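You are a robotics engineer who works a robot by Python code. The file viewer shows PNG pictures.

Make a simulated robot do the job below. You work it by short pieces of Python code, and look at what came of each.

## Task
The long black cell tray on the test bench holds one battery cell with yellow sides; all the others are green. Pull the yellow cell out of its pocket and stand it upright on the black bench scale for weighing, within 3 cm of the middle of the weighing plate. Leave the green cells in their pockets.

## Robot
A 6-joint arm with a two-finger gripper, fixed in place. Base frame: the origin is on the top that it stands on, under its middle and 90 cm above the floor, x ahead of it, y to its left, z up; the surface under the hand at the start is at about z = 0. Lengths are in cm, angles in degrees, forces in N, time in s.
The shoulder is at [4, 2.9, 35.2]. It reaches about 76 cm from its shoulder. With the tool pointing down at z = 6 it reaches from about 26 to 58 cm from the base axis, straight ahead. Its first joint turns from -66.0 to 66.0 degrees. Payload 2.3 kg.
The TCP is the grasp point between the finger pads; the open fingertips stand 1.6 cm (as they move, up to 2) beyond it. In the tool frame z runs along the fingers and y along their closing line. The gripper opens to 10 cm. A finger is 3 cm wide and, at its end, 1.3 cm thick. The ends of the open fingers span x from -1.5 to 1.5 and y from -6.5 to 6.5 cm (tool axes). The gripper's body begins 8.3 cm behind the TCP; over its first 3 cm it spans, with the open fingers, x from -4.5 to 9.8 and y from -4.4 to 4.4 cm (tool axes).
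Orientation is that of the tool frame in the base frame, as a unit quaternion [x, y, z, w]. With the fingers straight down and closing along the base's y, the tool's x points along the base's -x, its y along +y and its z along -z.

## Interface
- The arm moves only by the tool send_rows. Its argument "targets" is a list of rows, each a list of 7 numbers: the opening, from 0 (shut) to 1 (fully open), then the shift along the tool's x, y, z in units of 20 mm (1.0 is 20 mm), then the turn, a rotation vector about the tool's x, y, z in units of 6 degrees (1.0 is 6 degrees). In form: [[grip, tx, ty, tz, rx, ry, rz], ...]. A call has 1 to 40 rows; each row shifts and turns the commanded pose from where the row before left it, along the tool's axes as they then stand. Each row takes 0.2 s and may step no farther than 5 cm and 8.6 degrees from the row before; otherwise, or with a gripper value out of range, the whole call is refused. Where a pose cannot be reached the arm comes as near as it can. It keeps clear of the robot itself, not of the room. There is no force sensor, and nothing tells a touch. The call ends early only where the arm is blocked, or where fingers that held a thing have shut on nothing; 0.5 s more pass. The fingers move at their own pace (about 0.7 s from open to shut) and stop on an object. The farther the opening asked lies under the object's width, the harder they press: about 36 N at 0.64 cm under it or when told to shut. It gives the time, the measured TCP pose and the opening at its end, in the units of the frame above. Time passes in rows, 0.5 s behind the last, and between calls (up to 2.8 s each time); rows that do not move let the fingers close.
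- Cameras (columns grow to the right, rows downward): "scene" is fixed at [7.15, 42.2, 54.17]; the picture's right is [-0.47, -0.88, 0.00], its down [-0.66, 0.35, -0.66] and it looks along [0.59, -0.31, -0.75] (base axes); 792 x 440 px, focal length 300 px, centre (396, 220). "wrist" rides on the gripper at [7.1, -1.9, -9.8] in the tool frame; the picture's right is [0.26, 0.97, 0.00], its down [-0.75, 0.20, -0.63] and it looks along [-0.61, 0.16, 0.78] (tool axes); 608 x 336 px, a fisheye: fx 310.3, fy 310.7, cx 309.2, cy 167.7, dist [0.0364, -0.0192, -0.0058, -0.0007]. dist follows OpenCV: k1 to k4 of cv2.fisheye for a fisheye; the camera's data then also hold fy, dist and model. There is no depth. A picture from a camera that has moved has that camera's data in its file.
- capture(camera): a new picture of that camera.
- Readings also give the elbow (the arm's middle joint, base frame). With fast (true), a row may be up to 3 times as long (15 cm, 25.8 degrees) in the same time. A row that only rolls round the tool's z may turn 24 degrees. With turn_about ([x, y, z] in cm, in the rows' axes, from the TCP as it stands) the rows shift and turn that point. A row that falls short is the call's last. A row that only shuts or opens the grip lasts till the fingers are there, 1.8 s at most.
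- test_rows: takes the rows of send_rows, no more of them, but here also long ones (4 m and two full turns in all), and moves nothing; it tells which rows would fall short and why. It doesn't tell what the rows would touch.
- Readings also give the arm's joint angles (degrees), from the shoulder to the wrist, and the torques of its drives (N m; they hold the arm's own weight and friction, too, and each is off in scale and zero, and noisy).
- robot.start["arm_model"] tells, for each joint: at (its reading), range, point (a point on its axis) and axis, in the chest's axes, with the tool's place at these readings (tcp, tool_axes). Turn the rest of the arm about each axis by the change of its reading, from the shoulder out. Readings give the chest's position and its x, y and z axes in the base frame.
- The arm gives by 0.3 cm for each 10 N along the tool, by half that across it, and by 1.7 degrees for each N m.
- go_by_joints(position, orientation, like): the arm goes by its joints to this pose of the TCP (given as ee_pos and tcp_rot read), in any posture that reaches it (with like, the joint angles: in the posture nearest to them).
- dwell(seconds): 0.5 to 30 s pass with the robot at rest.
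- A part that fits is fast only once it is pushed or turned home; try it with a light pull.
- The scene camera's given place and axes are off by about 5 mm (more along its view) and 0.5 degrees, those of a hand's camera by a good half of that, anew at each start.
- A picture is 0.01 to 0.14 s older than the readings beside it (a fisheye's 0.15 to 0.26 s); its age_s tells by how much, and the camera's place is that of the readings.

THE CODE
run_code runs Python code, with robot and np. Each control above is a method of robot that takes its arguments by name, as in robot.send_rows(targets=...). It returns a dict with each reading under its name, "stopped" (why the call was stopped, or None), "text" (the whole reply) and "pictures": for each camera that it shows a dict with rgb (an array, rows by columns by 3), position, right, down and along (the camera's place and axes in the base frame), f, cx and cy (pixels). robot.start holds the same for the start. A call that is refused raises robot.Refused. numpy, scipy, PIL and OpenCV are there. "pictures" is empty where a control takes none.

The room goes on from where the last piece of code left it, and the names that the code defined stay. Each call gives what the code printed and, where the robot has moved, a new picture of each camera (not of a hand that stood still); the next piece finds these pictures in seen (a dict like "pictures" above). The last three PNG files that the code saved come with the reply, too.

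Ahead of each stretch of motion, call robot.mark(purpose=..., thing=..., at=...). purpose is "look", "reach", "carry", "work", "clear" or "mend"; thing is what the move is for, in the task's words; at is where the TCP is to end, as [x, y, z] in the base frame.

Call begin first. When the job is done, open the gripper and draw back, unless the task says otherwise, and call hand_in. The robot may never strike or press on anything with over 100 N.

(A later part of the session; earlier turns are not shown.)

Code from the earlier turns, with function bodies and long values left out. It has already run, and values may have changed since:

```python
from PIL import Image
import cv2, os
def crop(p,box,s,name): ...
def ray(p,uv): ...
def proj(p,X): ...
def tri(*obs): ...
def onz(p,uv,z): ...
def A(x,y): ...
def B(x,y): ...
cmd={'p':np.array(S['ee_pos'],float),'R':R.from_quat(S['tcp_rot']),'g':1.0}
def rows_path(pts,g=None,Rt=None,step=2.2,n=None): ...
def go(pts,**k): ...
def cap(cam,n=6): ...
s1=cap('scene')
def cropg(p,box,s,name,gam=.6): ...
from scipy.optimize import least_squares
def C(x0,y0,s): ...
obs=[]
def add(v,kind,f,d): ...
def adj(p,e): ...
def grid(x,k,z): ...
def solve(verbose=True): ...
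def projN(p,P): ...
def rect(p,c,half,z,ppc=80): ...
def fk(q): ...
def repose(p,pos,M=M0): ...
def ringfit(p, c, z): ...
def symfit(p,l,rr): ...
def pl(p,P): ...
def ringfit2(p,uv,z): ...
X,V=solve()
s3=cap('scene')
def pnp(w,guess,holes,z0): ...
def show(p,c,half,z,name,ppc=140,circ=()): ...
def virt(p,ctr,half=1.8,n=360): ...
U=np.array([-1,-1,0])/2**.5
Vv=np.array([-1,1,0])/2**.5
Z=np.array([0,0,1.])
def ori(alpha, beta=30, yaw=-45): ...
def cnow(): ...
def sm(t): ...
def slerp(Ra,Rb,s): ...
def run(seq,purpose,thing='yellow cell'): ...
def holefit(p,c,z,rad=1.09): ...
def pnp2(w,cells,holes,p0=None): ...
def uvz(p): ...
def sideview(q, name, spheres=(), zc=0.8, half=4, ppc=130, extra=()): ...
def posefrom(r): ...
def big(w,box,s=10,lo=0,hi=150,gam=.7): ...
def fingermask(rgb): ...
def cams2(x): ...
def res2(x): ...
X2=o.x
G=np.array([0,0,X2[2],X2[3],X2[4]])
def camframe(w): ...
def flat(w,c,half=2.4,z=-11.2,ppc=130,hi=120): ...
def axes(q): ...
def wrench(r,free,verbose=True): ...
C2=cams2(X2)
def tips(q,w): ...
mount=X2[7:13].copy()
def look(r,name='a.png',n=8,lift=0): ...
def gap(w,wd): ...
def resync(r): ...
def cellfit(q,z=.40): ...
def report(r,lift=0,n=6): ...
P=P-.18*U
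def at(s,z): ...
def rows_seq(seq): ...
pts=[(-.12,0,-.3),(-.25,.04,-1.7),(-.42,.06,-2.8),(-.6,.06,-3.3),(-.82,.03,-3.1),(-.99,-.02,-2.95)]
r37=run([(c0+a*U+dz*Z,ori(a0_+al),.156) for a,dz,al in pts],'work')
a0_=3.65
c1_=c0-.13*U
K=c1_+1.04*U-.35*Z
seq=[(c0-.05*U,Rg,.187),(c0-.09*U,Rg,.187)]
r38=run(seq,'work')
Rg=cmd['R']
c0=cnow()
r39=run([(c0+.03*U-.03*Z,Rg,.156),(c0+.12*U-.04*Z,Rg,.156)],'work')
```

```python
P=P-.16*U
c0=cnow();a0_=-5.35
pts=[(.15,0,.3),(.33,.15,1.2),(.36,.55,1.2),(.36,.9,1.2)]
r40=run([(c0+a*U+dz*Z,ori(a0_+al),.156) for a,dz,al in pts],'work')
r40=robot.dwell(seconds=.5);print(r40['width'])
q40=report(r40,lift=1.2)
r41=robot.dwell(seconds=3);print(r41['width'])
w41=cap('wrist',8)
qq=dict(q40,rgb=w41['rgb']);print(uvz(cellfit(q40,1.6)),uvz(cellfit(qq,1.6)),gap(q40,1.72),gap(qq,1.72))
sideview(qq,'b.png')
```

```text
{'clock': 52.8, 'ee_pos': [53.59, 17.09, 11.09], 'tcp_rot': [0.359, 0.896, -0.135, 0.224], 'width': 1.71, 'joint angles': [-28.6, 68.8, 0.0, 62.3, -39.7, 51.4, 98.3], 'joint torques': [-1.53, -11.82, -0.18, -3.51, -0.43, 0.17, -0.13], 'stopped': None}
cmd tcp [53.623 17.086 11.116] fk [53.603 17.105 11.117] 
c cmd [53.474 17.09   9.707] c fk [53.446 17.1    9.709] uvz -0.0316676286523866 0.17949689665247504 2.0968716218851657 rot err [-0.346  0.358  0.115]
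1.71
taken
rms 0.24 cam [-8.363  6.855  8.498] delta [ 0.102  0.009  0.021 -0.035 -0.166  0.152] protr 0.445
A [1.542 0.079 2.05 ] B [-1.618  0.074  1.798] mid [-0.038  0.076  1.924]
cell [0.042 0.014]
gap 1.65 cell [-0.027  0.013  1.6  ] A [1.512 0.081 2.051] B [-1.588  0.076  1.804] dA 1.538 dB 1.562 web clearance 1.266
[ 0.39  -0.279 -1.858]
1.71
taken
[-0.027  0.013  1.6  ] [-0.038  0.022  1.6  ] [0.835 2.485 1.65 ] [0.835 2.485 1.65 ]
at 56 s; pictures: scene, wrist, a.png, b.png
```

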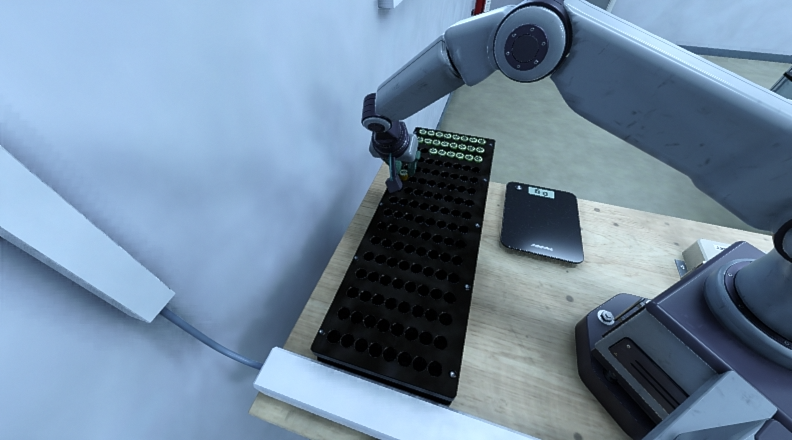

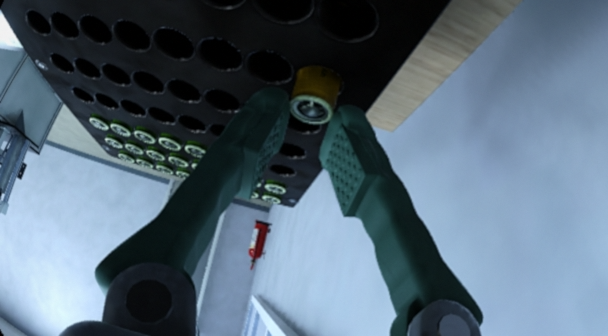

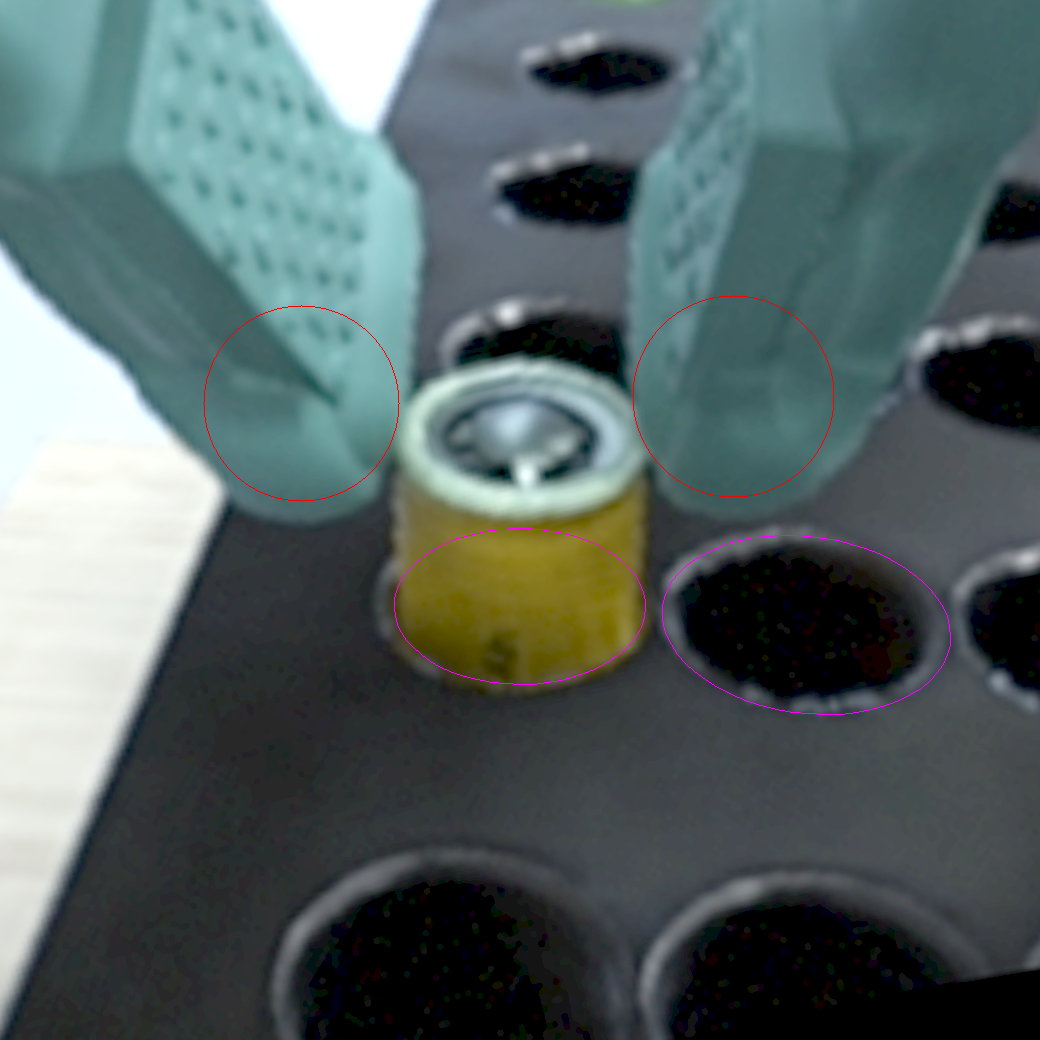

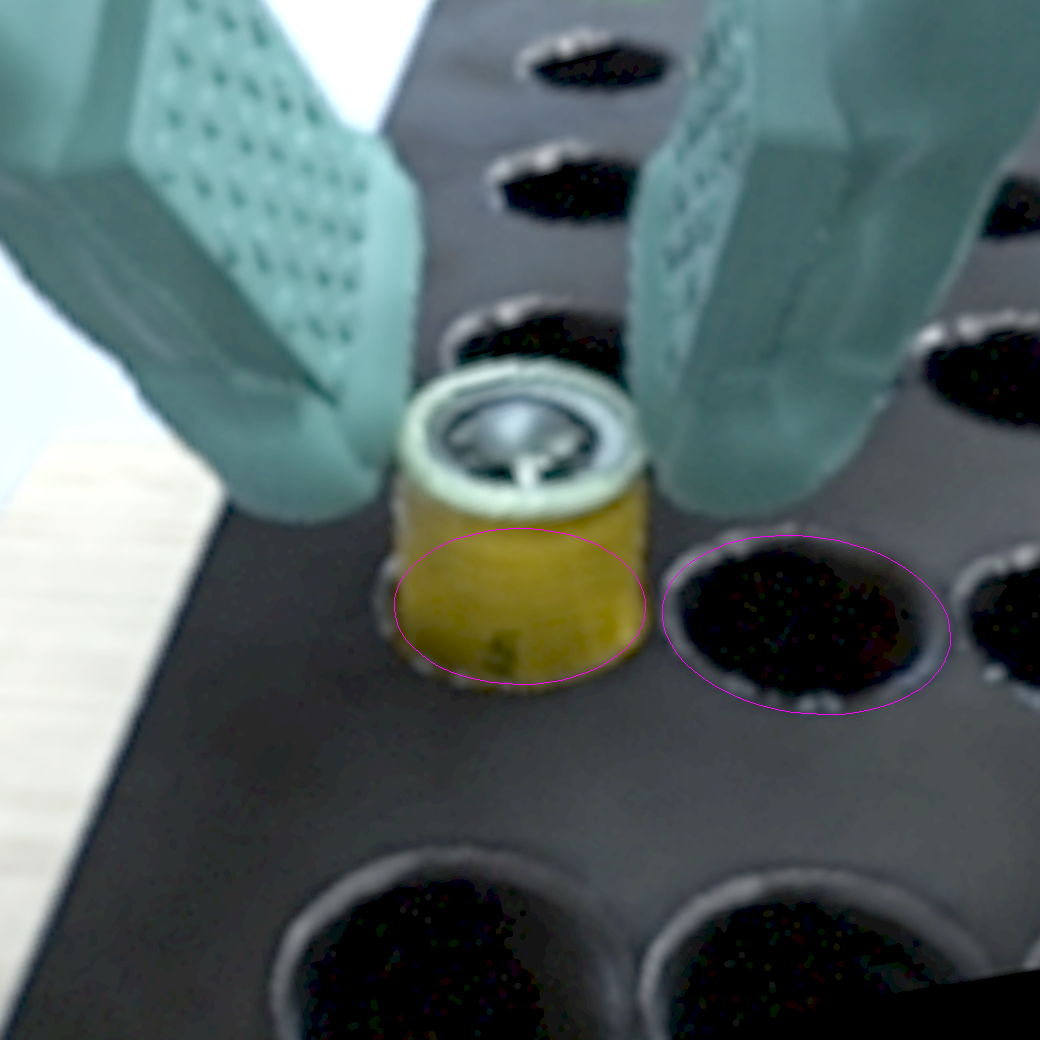

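```python
c0=cnow();a0_=-4.15;a1_=a0_+.7
seq=[(c0+.12*U,ori(a0_+.9),.156),(c0+.3*U-.03*Z,ori(a0_+.8),.156),(c0+.43*U-.08*Z,ori(a1_),.156),(c0+.44*U-.1*Z,ori(a1_),.156),
     (c0+.5*U-.12*Z,ori(a1_),.187),(c0+.54*U-.12*Z,ori(a1_),.187)]
c1_=c0+.54*U-.12*Z;K=c1_-1.04*U-.33*Z
for s in(.15,.45,.75,.95,1):
    Ri=ori(a1_+10.5*s);seq.append((K+(Ri*ori(a1_).inv()).apply(c1_-K)-.05*s*Z,Ri,.187))
r42=run(seq,'work')
q42=report(r42,lift=1.05)
```

```text
{'clock': 58.6, 'ee_pos': [53.16, 16.75, 10.92], 'tcp_rot': [0.381, 0.885, -0.042, 0.264], 'width': 1.99, 'joint angles': [-27.2, 61.9, 0.0, 80.5, -54.5, 33.0, 119.6], 'joint torques': [0.29, -8.86, -0.14, -0.79, 0.0, 1.07, -0.13], 'stopped': None}
cmd tcp [53.016 16.479 10.744] fk [53.133 16.679 10.968] 
c cmd [53.062 16.678  9.342] c fk [53.187 16.881  9.566] uvz 0.3060408781934775 0.20784594392389666 1.954820515710482 rot err [ 0.123 -0.345  0.207]
taken
rms 0.79 cam [-9.44   5.693  8.122] delta [ 0.159  0.2    0.074  0.7   -0.651 -0.97 ] protr 0.402
A [2.056 0.044 1.609] B [-1.374  0.038  1.976] mid [0.341 0.041 1.792]
cell [ 0.127 -0.297]
gap 1.95 cell [ 0.131 -0.327  1.45 ] A [2.037 0.045 1.613] B [-1.354  0.039  1.976] dA 1.906 dB 1.484 web clearance 1.014
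[-5.082 -0.151  1.705]
at 59 s; pictures: scene, wrist, a.png
```

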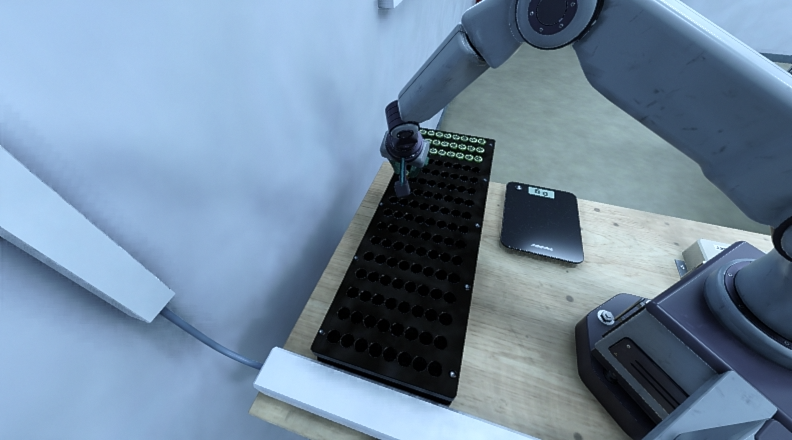

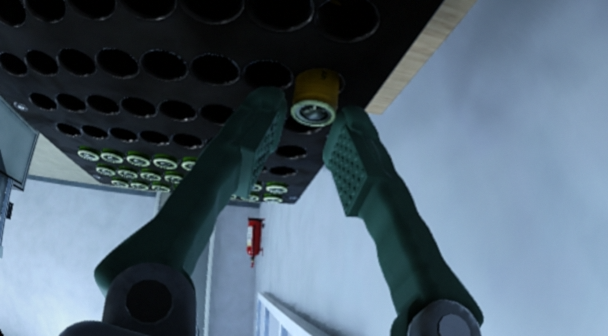

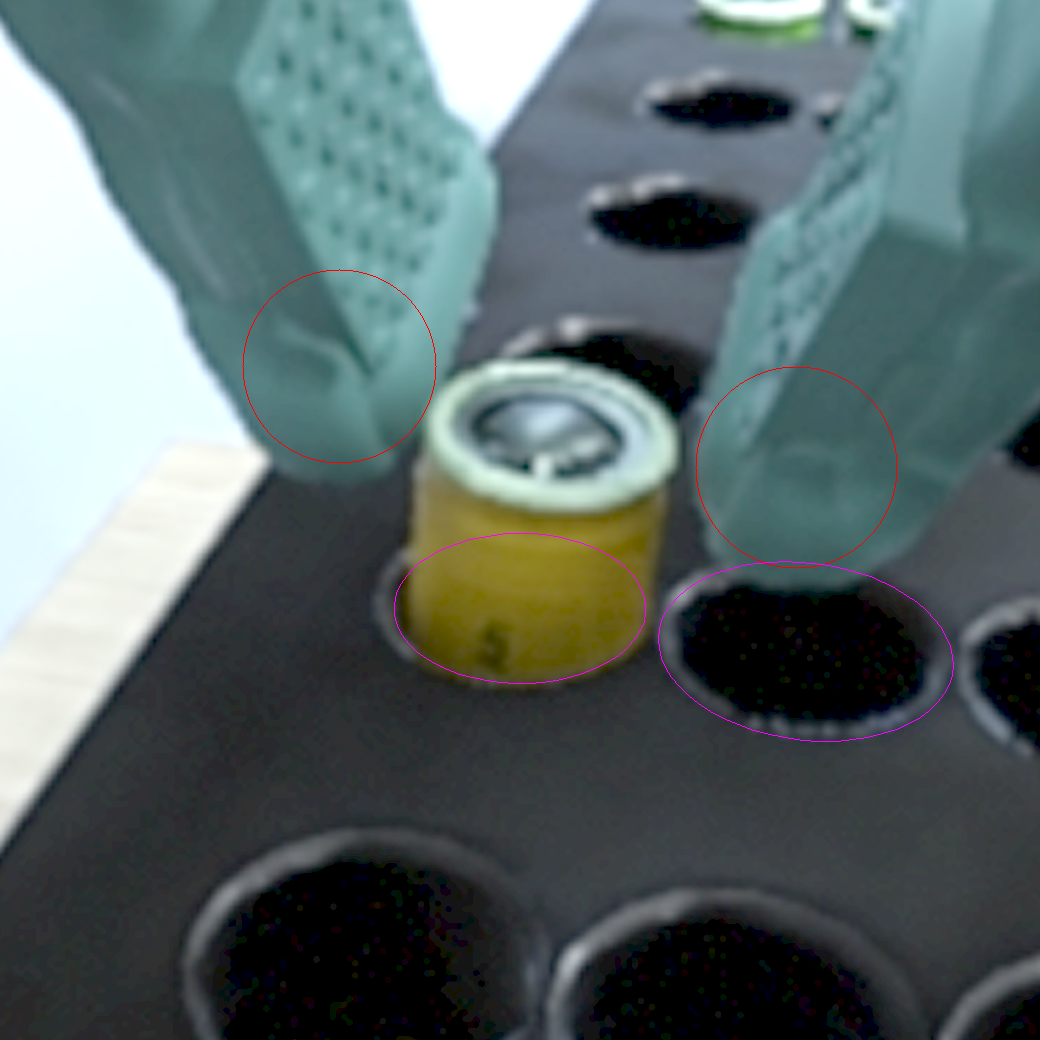

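```python
Rg=cmd['R'];c0=cnow()
r43=run([(c0-.03*U-.02*Z,Rg,.156),(c0-.13*U+.03*Z,Rg,.156)],'work')
def pnp2(w,cells,holes,p0=None):
    p=dict(p0);p['rgb']=w['rgb']
    K0=[(k,1) for k in cells]+[(k,0) for k in holes];x=np.r_[np.zeros(6),.43]
    for it in range(3):
        q=adj(p,x[:6])
        O=[(k,c,(ringfit(q,grid(G,k,0),x[6]) if c else holefit(q,grid(G,k,0),0))[0]) for k,c in K0]
        def res(x):
            q=adj(p,x[:6]);return np.r_[np.concatenate([proj(q,grid(G,k,x[6]*c))-uv for k,c,uv in O]),(x[6]-.43)*30,x[3:6]*.5]
        o=least_squares(res,x,loss='soft_l1',f_scale=.3)
        e=np.linalg.norm(o.fun[:-4].reshape(-1,2),axis=1);O=[a for a,b in zip(O,e) if b<max(1,2.5*np.median(e))]
        o=least_squares(res,o.x,loss='soft_l1',f_scale=.3);x=o.x
    q=adj(p,x[:6]);print('n',len(O),'rms',np.sqrt(np.mean(o.fun**2)).round(2),'delta',x[:6]);return q
q43=report(r43,lift=1.25)
```

```text
{'clock': 59.5, 'ee_pos': [53.23, 16.86, 10.99], 'tcp_rot': [0.383, 0.884, -0.043, 0.263], 'width': 1.82, 'joint angles': [-27.3, 62.2, 0.0, 79.8, -53.7, 33.5, 118.9], 'joint torques': [-1.32, -8.08, -0.19, -1.42, 0.11, 0.73, -0.15], 'stopped': None}
cmd tcp [53.108 16.571 10.774] fk [53.182 16.778 10.925] 
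c cmd [53.154 16.77   9.372] c fk [53.232 16.978  9.523] uvz 0.2059439076008866 0.24385356302651462 1.911027370326119 rot err [ 0.019 -0.168  0.027]
taken
n 29 rms 0.21 delta [ 0.023  0.019  0.071 -0.02  -0.145  0.203]
A [1.849 0.077 1.517] B [-1.404  0.068  1.935] mid [0.223 0.072 1.726]
cell [0.141 0.141]
gap 1.71 cell [0.157 0.103 1.65 ] A [1.796 0.081 1.531] B [-1.348  0.072  1.935] dA 1.639 dB 1.505 web clearance 0.837
[-3.773 -1.976  1.843]
at 60 s; pictures: scene, wrist, a.png
```

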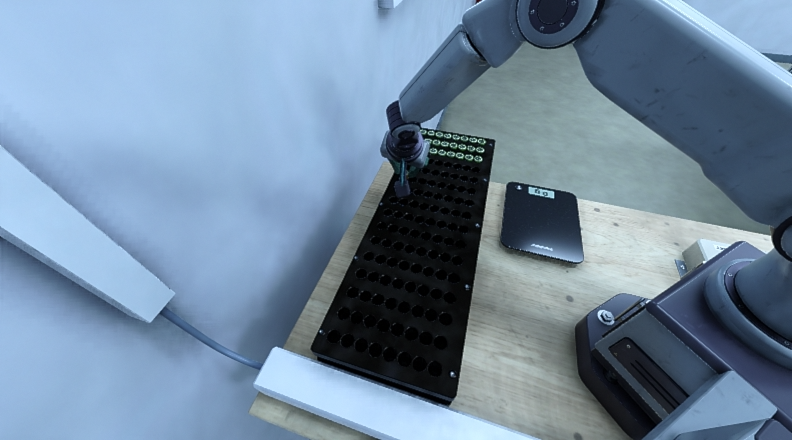

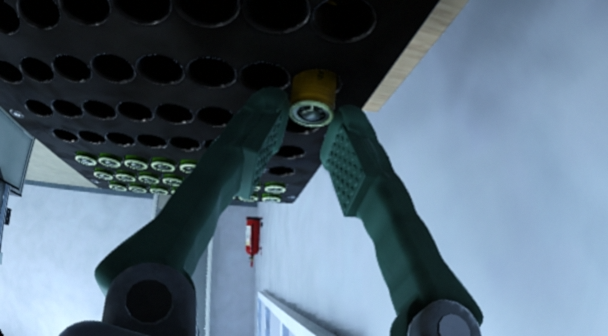

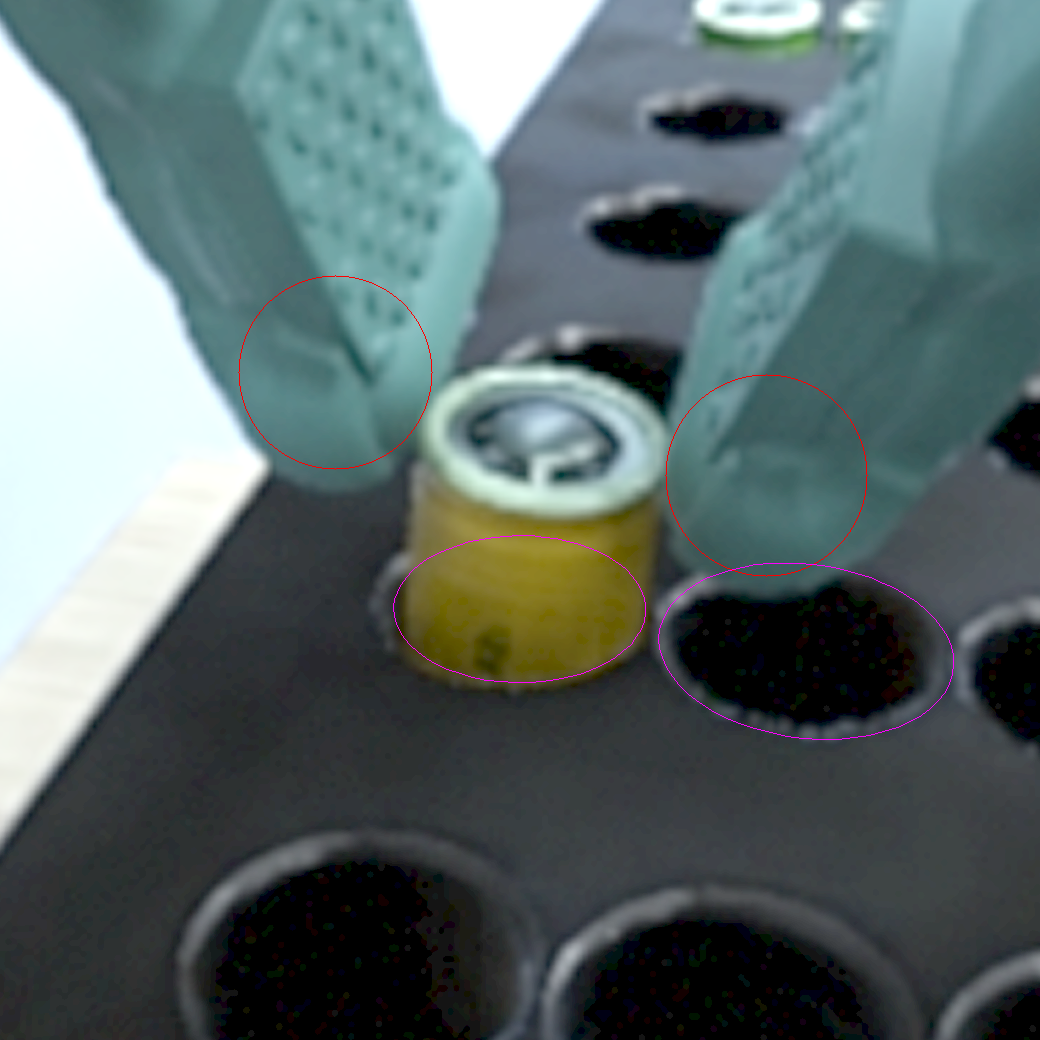

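```python
c0=cnow();print(uvz(c0-P))
pts=[(-.14,0,.1,6.2),(-.3,-.03,.25,4.4),(-.38,-.05,.55,3.6),(-.38,-.05,1.15,3.6),(-.38,-.05,1.85,3.6),(-.38,-.05,2.5,3.6),(-.38,-.05,2.8,3.6),(-.38,-.05,2.82,3.6)]
r44=run([(c0+a*U+b*Vv+dz*Z,ori(al),.156) for a,b,dz,al in pts],'work')
q44=report(r44,lift=3.85)
sideview(q44,'a.png',zc=2.5,half=4.2,ppc=120,extra=[(np.array([0,0,4.25]),1.0)])
```

```text
[0.408 0.152 1.76 ]
{'clock': 61.5, 'ee_pos': [53.35, 16.95, 13.71], 'tcp_rot': [0.378, 0.889, -0.071, 0.249], 'width': 1.82, 'joint angles': [-27.6, 60.2, 0.0, 75.7, -45.1, 40.5, 107.7], 'joint torques': [-2.07, -10.68, -0.17, -4.09, -0.3, -0.07, -0.11], 'stopped': None}
cmd tcp [53.472 16.864 13.602] fk [53.381 16.841 13.639] 
c cmd [53.458 17.003 12.192] c fk [53.365 16.98  12.229] uvz 0.11027957631670254 0.15176304203283075 4.617051155287026 rot err [-0.001  0.117  0.012]
taken
n 28 rms 0.19 delta [ 0.006  0.041 -0.011 -0.037 -0.116  0.354]
A [1.793 0.052 4.378] B [-1.48   0.039  4.596] mid [0.156 0.046 4.487]
cell [ 0.113 -0.17 ]
gap 1.605 cell [ 0.078 -0.178  4.25 ] A [1.686 0.06  4.399] B [-1.372  0.047  4.603] dA 1.609 dB 1.450 web clearance 3.616
[ 1.028 -1.173 -1.223]
at 61 s; pictures: scene, wrist, a.png
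```

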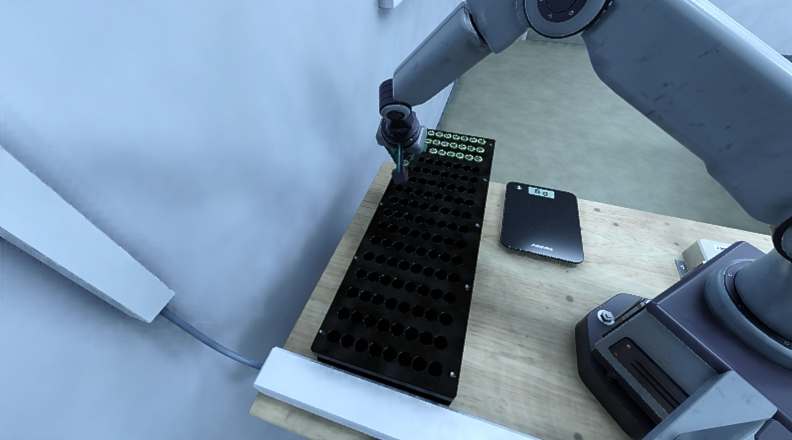

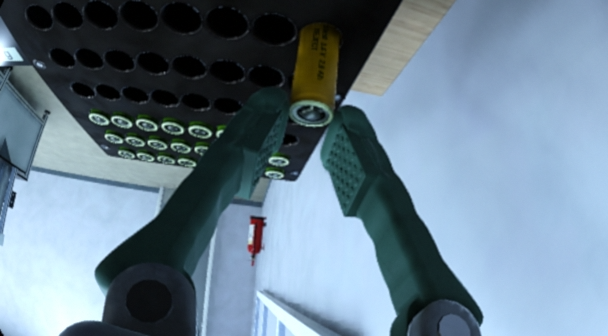

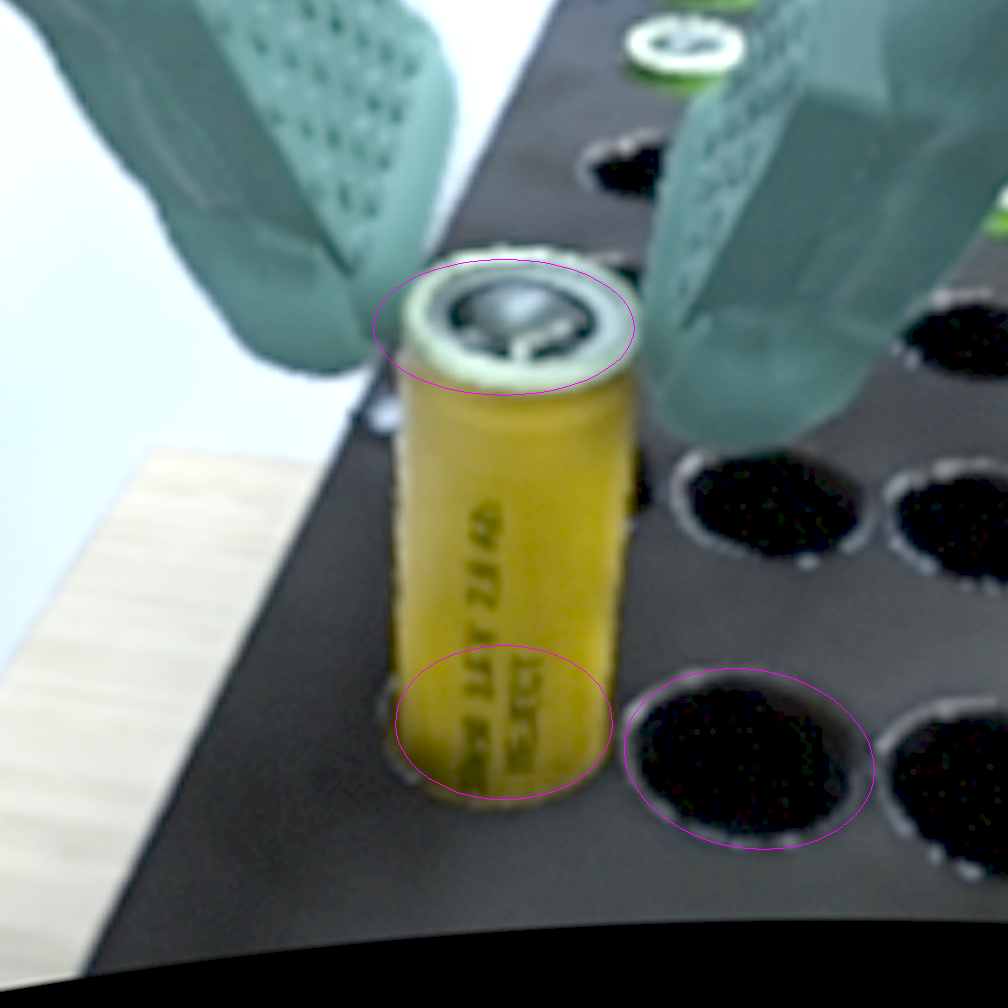

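```python
c0=cnow();ca=c0-.09*U-.02*Vv;goal=np.array([32.0,-7.8,11.8])
seq=[]
for k,dz in enumerate((.25,.9,1.7,2.5,3.2)):
    s=min(1,(k+1)/2);seq.append((c0+(ca-c0)*s+dz*Z,ori(3.6-1.1*s),.156))
n=22;ztop=c0[2]+4.3
for i in range(1,n+1):
    t=i/n;s=sm(t);c=ca+(goal-ca)*s
    up=c0[2]+3.2+1.1*(1-(1-min(1,i/4))**2)
    c[2]=up+(goal[2]-ztop)*sm((t-.58)/.42)
    seq.append((c,ori(2.5,30,-45-70*s),.156))
for c,_,_ in seq[3::2]:print(uvz(c-P))
seq.append(seq[-1])
r45=run(seq,'carry')
w45=cap('wrist');s45=cap('scene')
cropg(w45,(0,0,608,336),2,'a.png',.8);cropg(s45,(470,130,610,280),7,'b.png',.8)
```

```text
[-0.062  0.082  7.08 ]
[0.135 0.068 8.261]
[ 1.601 -0.037  8.811]
[ 4.251 -0.226  8.88 ]
[ 7.787 -0.479  8.88 ]
[11.915 -0.774  8.88 ]
[16.339 -1.091  8.88 ]
[20.763 -1.407  8.871]
[24.89  -1.702  8.187]
[28.427 -1.955  6.823]
[31.076 -2.144  5.351]
[32.543 -2.249  4.341]
{'clock': 67.1, 'ee_pos': [31.91, -7.83, 13.23], 'tcp_rot': [0.818, 0.513, -0.208, 0.156], 'width': 1.82, 'joint angles': [-3.3, 44.1, 0.0, 122.4, -48.6, 37.5, 164.3], 'joint torques': [-1.24, -7.4, -0.26, -1.64, -0.08, 0.53, -0.11], 'stopped': None}
cmd tcp [31.899 -7.872 13.212] fk [31.865 -7.911 13.263] 
c cmd [32.  -7.8 11.8] c fk [31.964 -7.838 11.851] uvz 32.792574107751534 -2.2644864123919675 4.239395446254941 rot err [ 0.069  0.107 -0.122]
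taken
taken
at 67 s; pictures: scene, wrist, a.png, b.png
```

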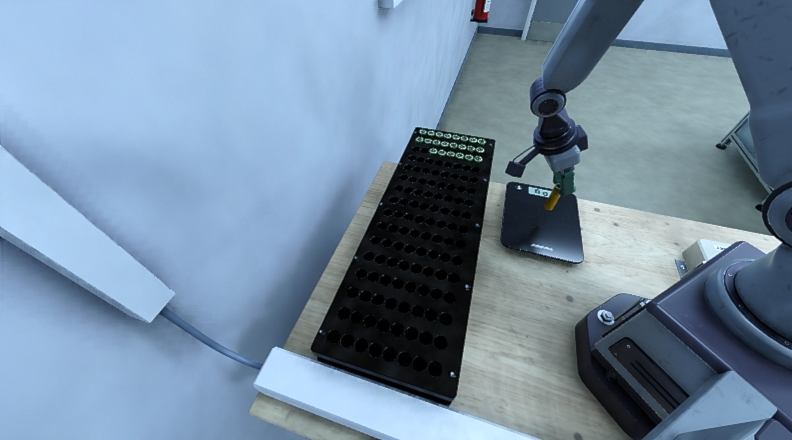

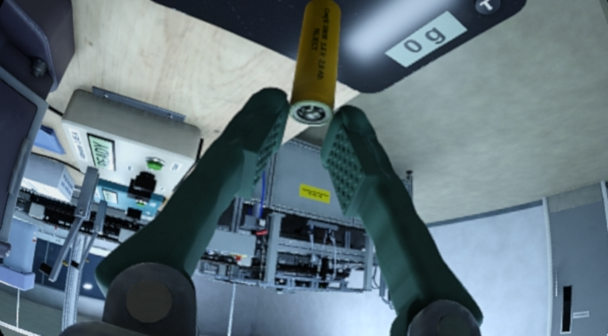

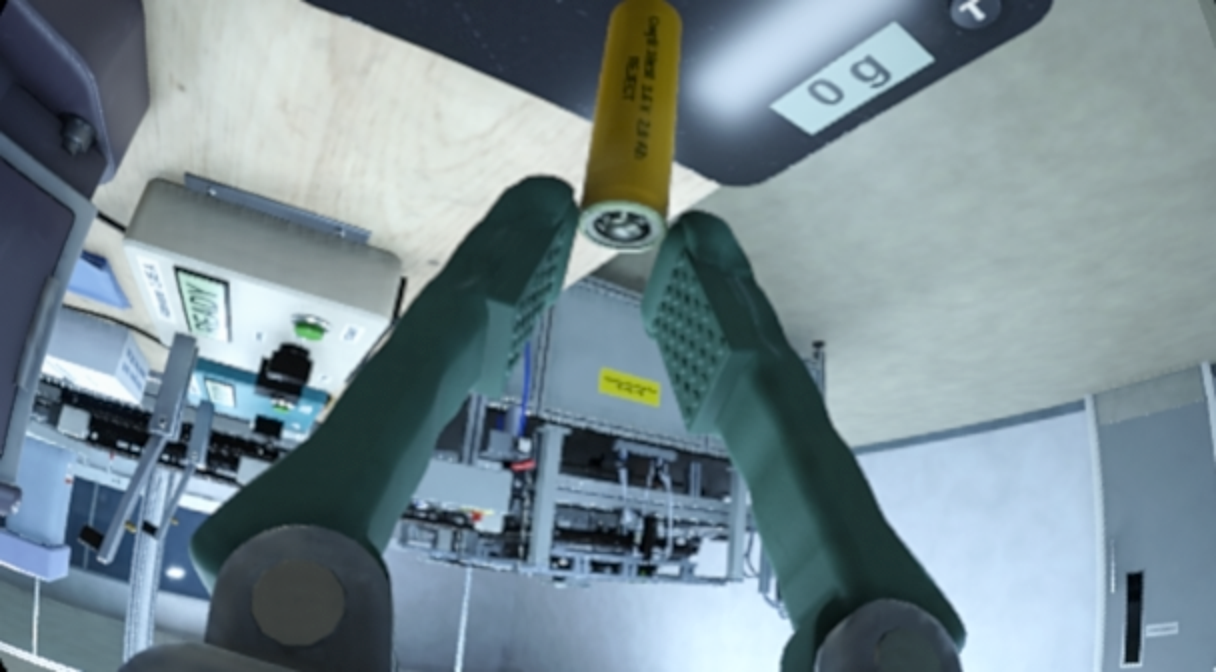

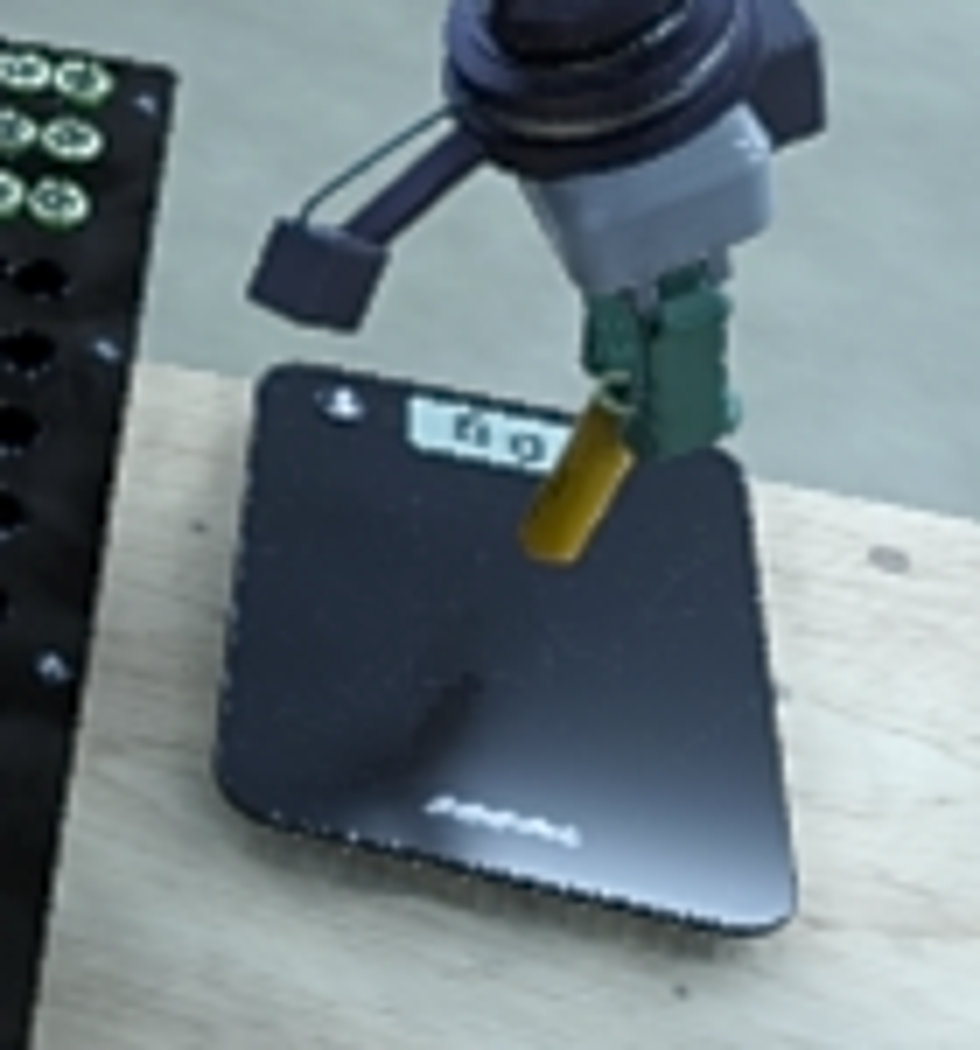

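```python
p,M=posefrom(r45);W45=adj(repose(w45,p,M),mount);W0=C2['w0']
D=C(0,0,2);E_=C(470,130,7)
feat={'c1':(B(233,243),D(770,107),A(595,310)),'c2':(B(195,293),D(812,135),A(594,250)),'c3':(B(316,440),D(934,58),A(388,214)),'c4':(B(354,394),D(897,22),A(387,270)),'T':(B(380,477),D(975,9),A(310,218)),'zero':(B(256,314),D(826,92),A(521,272))}
Xs={}
for k,(a,b,c) in feat.items():
    Xs[k],e=tri((W0,a),(W45,b));print(k,Xs[k],e,'with scene',tri((V['s'],c),(W45,b)))
zs=np.mean([Xs[k][2] for k in('c1','c2','c3','c4','zero')]);print('scale z',zs)
# refit the scene camera to the tray (as at the start) and the scale's marks
so=[(grid(X2,o[2],X2[5]+X2[6]),o[3]) for o in obs if o[0]=='s' and o[1]=='cell']+[(Xs[k],np.array(feat[k][2])) for k in feat]
o=least_squares(lambda e:np.r_[np.concatenate([proj(adj(s1,e),a)-b for a,b in so])/.4,e[:3]/.6,e[3:]/.5],np.zeros(6));SC=adj(s45,o.x);print(o.x,np.abs(o.fun).max())
cor=np.array([onz(SC,A(*q),zs) for q in [(213,165),(772,262),(838,840),(155,692)]]);mid=cor.mean(0);print(cor,mid,np.linalg.norm(np.diff(np.r_[cor,cor[:1]],axis=0),axis=1))
T=tips(W45,1.82);top=(T[0]+T[1])/2-.12*Z;print('cell top',top)
def drawcell(q,box,s,name,top,ax=Z,L=6.5,rad=.93,gam=.8):
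    im=cv2.resize((255*(q['rgb'][box[1]:box[3],box[0]:box[2]]/255.)**gam).astype(np.uint8),None,fx=s,fy=s,interpolation=cv2.INTER_CUBIC)
    for c in (top,top-L/2*ax,top-L*ax):
        pts=projN(q,np.array([c+rad*np.array([np.cos(a),np.sin(a),0]) for a in np.linspace(0,6.283,50)]))
        cv2.polylines(im,[((pts+.5-box[:2])*s).astype(np.int32)],False,(255,0,255),1)
    Image.fromarray(im).save(name)
drawcell(W45,(260,0,380,140),7,'a.png',top);drawcell(SC,(525,170,585,230),16,'b.png',top)
```

```text
c1 [ 35.16 -14.56   2.42] [0.08, 0.08] with scene (array([ 35.15, -15.36,   1.73]), [0.11, 0.11])
c2 [ 36.79 -16.35   2.38] [0.16, 0.16] with scene (array([ 36.78, -16.72,   2.16]), [0.21, 0.21])
c3 [ 40.24 -10.83   3.81] [0.1, 0.1] with scene (array([ 40.42, -11.37,   3.18]), [0.07, 0.07])
c4 [39.01 -9.79  3.23] [0.01, 0.01] with scene (array([ 39.41, -10.99,   1.85]), [0.03, 0.03])
T [40.95 -8.45  4.13] [0.01, 0.01] with scene (array([41.31, -9.08,  3.31]), [0.0, 0.0])
zero [ 37.12 -13.58   2.71] [0.12, 0.12] with scene (array([ 37.16, -14.09,   2.21]), [0.11, 0.11])
scale z 2.91
[-0.507  0.56  -0.127 -0.768 -0.418 -0.422] 2.931520681898121
[[ 45.1   -8.33   2.91]
 [ 33.82 -20.48   2.91]
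 [ 18.46  -5.24   2.91]
 [ 29.83   6.84   2.91]] [31.802 -6.803  2.91 ] [16.579 21.638 16.589 21.524]
cell top [31.879 -7.906 11.552]
at 67 s; pictures: a.png, b.png
```

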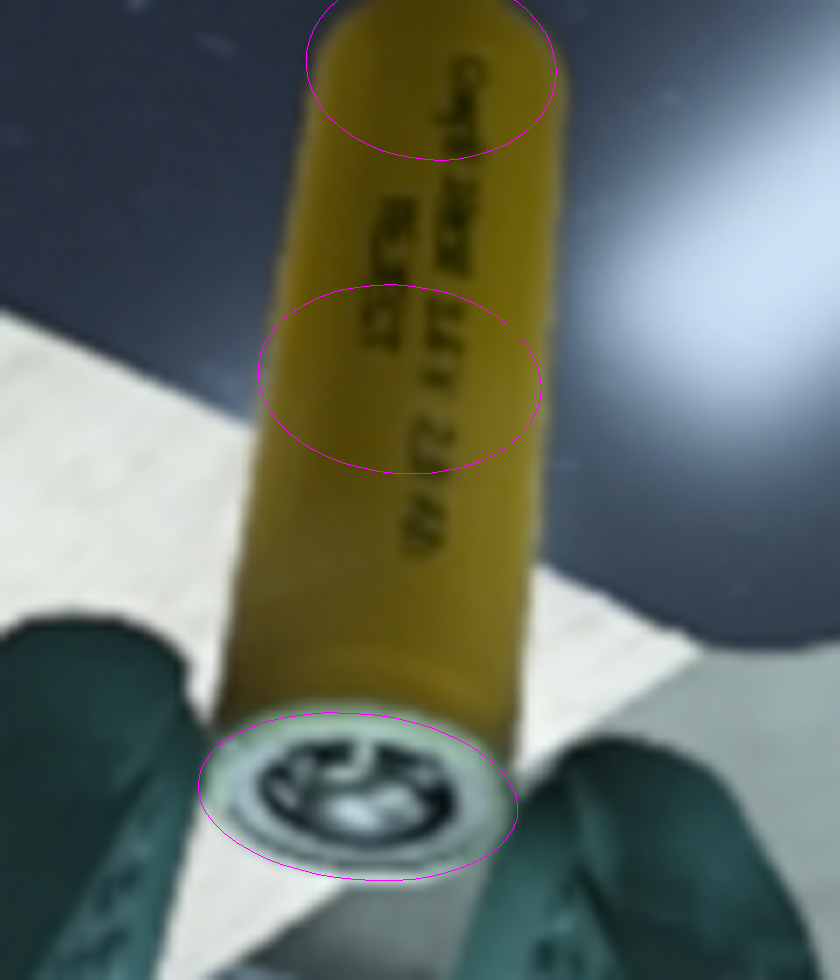

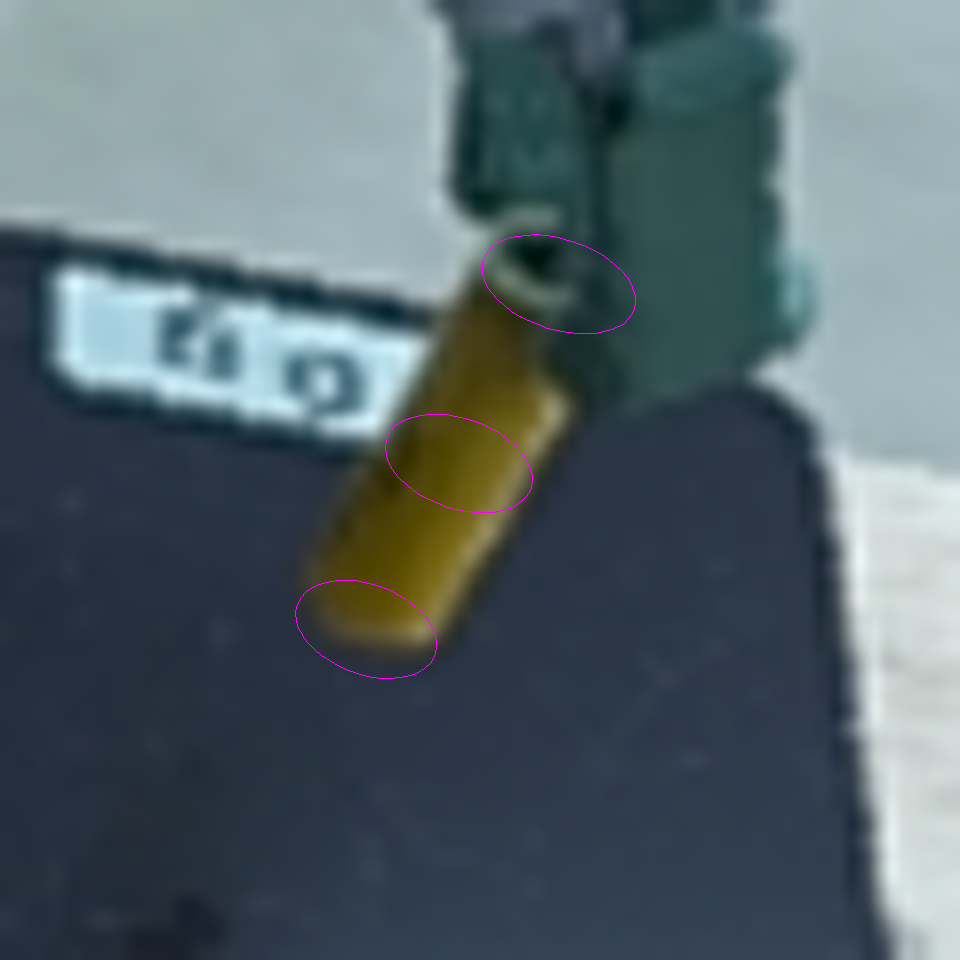

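```python
print(W45['position'],w45['position'],W45['along'],w45['along'],W0['position'])
for z in(1.5,2.2,2.9):
  print(z)
  for k,(a,b,c) in feat.items(): print(' ',k,onz(W0,a,z)[:2],onz(W45,b,z)[:2],onz(V['s'],c,z)[:2])
ims=[]
for q in (W0,W45,dict(V['s'],rgb=s3['rgb'])):
    im=rect(q,(37,-12),11,2.2,22).copy()
    for t in range(0,485,110):cv2.line(im,(t,0),(t,484),(255,0,0),1);cv2.line(im,(0,t),(484,t),(255,0,0),1)
    ims.append(im)
Image.fromarray(np.hstack(ims)).save('a.png')
cropg(s45,(515,180,575,260),12,'b.png',.45)
```

```text
[34.686  2.573 18.082] [34.77  2.79 18.19] [-0.229 -0.904 -0.361] [-0.229 -0.904 -0.361] [19.563 17.49  37.248]
1.5
  c1 [ 35.62 -15.52] [ 35.16 -15.45] [ 35.32 -15.78]
  c2 [ 37.34 -17.41] [ 36.84 -17.17] [ 37.27 -17.81]
  c3 [ 41.74 -12.93] [ 41.08 -12.85] [ 41.54 -13.28]
  c4 [ 40.   -11.16] [ 39.52 -11.24] [ 39.62 -11.4 ]
  T [ 42.66 -10.52] [ 42.13 -10.5 ] [ 42.56 -10.95]
  zero [ 37.81 -14.82] [ 37.27 -14.67] [ 37.61 -15.03]
2.2
  c1 [ 35.3  -14.87] [ 35.14 -14.69] [ 34.93 -14.99]
  c2 [ 36.99 -16.73] [ 36.75 -16.34] [ 36.86 -16.99]
  c3 [ 41.31 -12.34] [ 40.81 -12.2 ] [ 41.08 -12.53]
  c4 [ 39.6 -10.6] [ 39.32 -10.66] [ 39.18 -10.67]
  T [42.2  -9.97] [41.82 -9.95] [ 42.08 -10.22]
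  zero [ 37.45 -14.19] [ 37.16 -13.95] [ 37.2  -14.25]
2.9
  c1 [ 34.99 -14.22] [ 35.12 -13.93] [ 34.55 -14.21]
  c2 [ 36.64 -16.04] [ 36.66 -15.5 ] [ 36.45 -16.18]
  c3 [ 40.88 -11.74] [ 40.54 -11.55] [ 40.61 -11.77]
  c4 [ 39.2  -10.04] [ 39.11 -10.08] [38.74 -9.95]
  T [41.75 -9.42] [41.5 -9.4] [41.6 -9.5]
  zero [ 37.1  -13.56] [ 37.05 -13.22] [ 36.78 -13.48]
at 67 s; pictures: a.png, b.png
```

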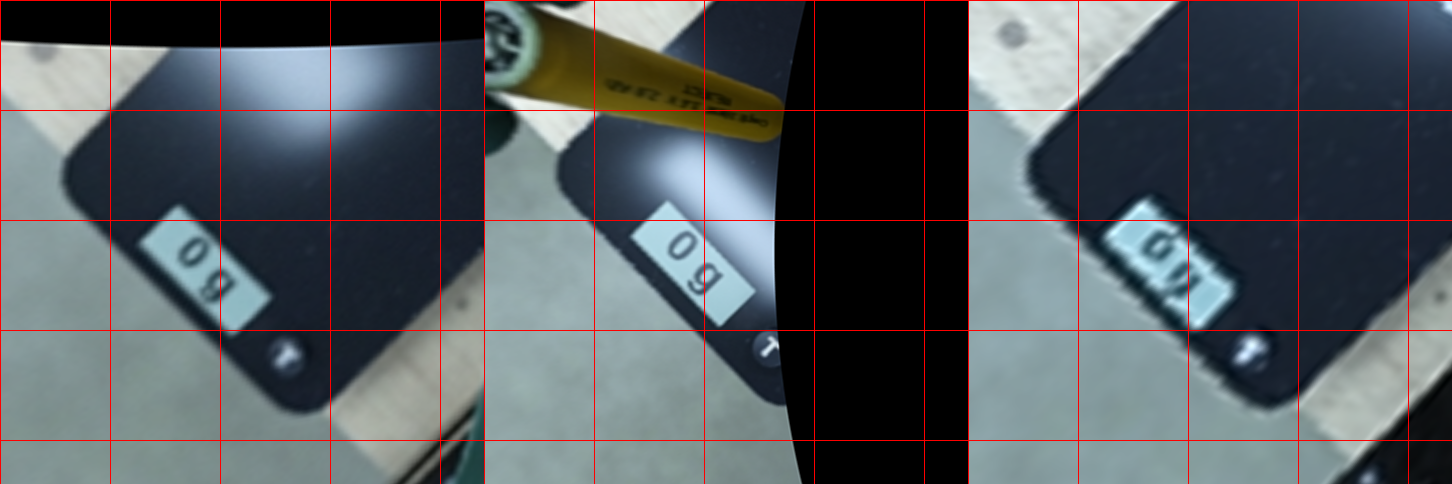

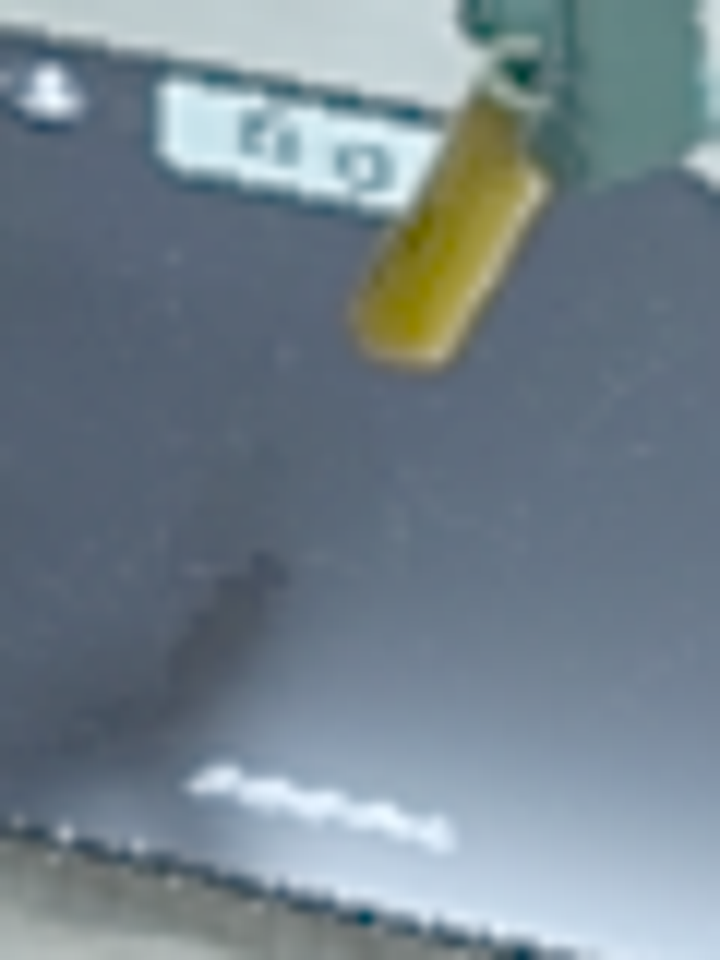

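```python
c0=cnow();Ra=cmd['R'];Rp=ori(2.1,30,-115);goal=np.array([31.85,-7.35,9.4]);n=5
r46=run([(c0+(goal-c0)*sm(i/n),slerp(Ra,Rp,sm(i/n)),.156) for i in range(1,n+1)],'carry')
w46=cap('wrist');s46=cap('scene',10)
cropg(s46,(515,180,575,260),12,'b.png',.45)
cropg(w46,(250,0,560,150),4,'a.png',.7)
```

```text
{'clock': 68.6, 'ee_pos': [31.82, -7.49, 10.84], 'tcp_rot': [0.817, 0.514, -0.21, 0.153], 'width': 1.82, 'joint angles': [-4.0, 48.8, 0.0, 121.3, -51.2, 35.4, 168.4], 'joint torques': [-0.87, -7.29, -0.25, -1.36, -0.09, 0.63, -0.12], 'stopped': None}
cmd tcp [31.757 -7.426 10.812] fk [31.775 -7.424 10.881] 
c cmd [31.85 -7.35  9.4 ] c fk [31.865 -7.347  9.469] uvz 32.514904767343644 -1.846869973854769 1.8569124516090874 rot err [ 0.052  0.14  -0.099]
taken
taken
at 69 s; pictures: scene, wrist, b.png, a.png
```

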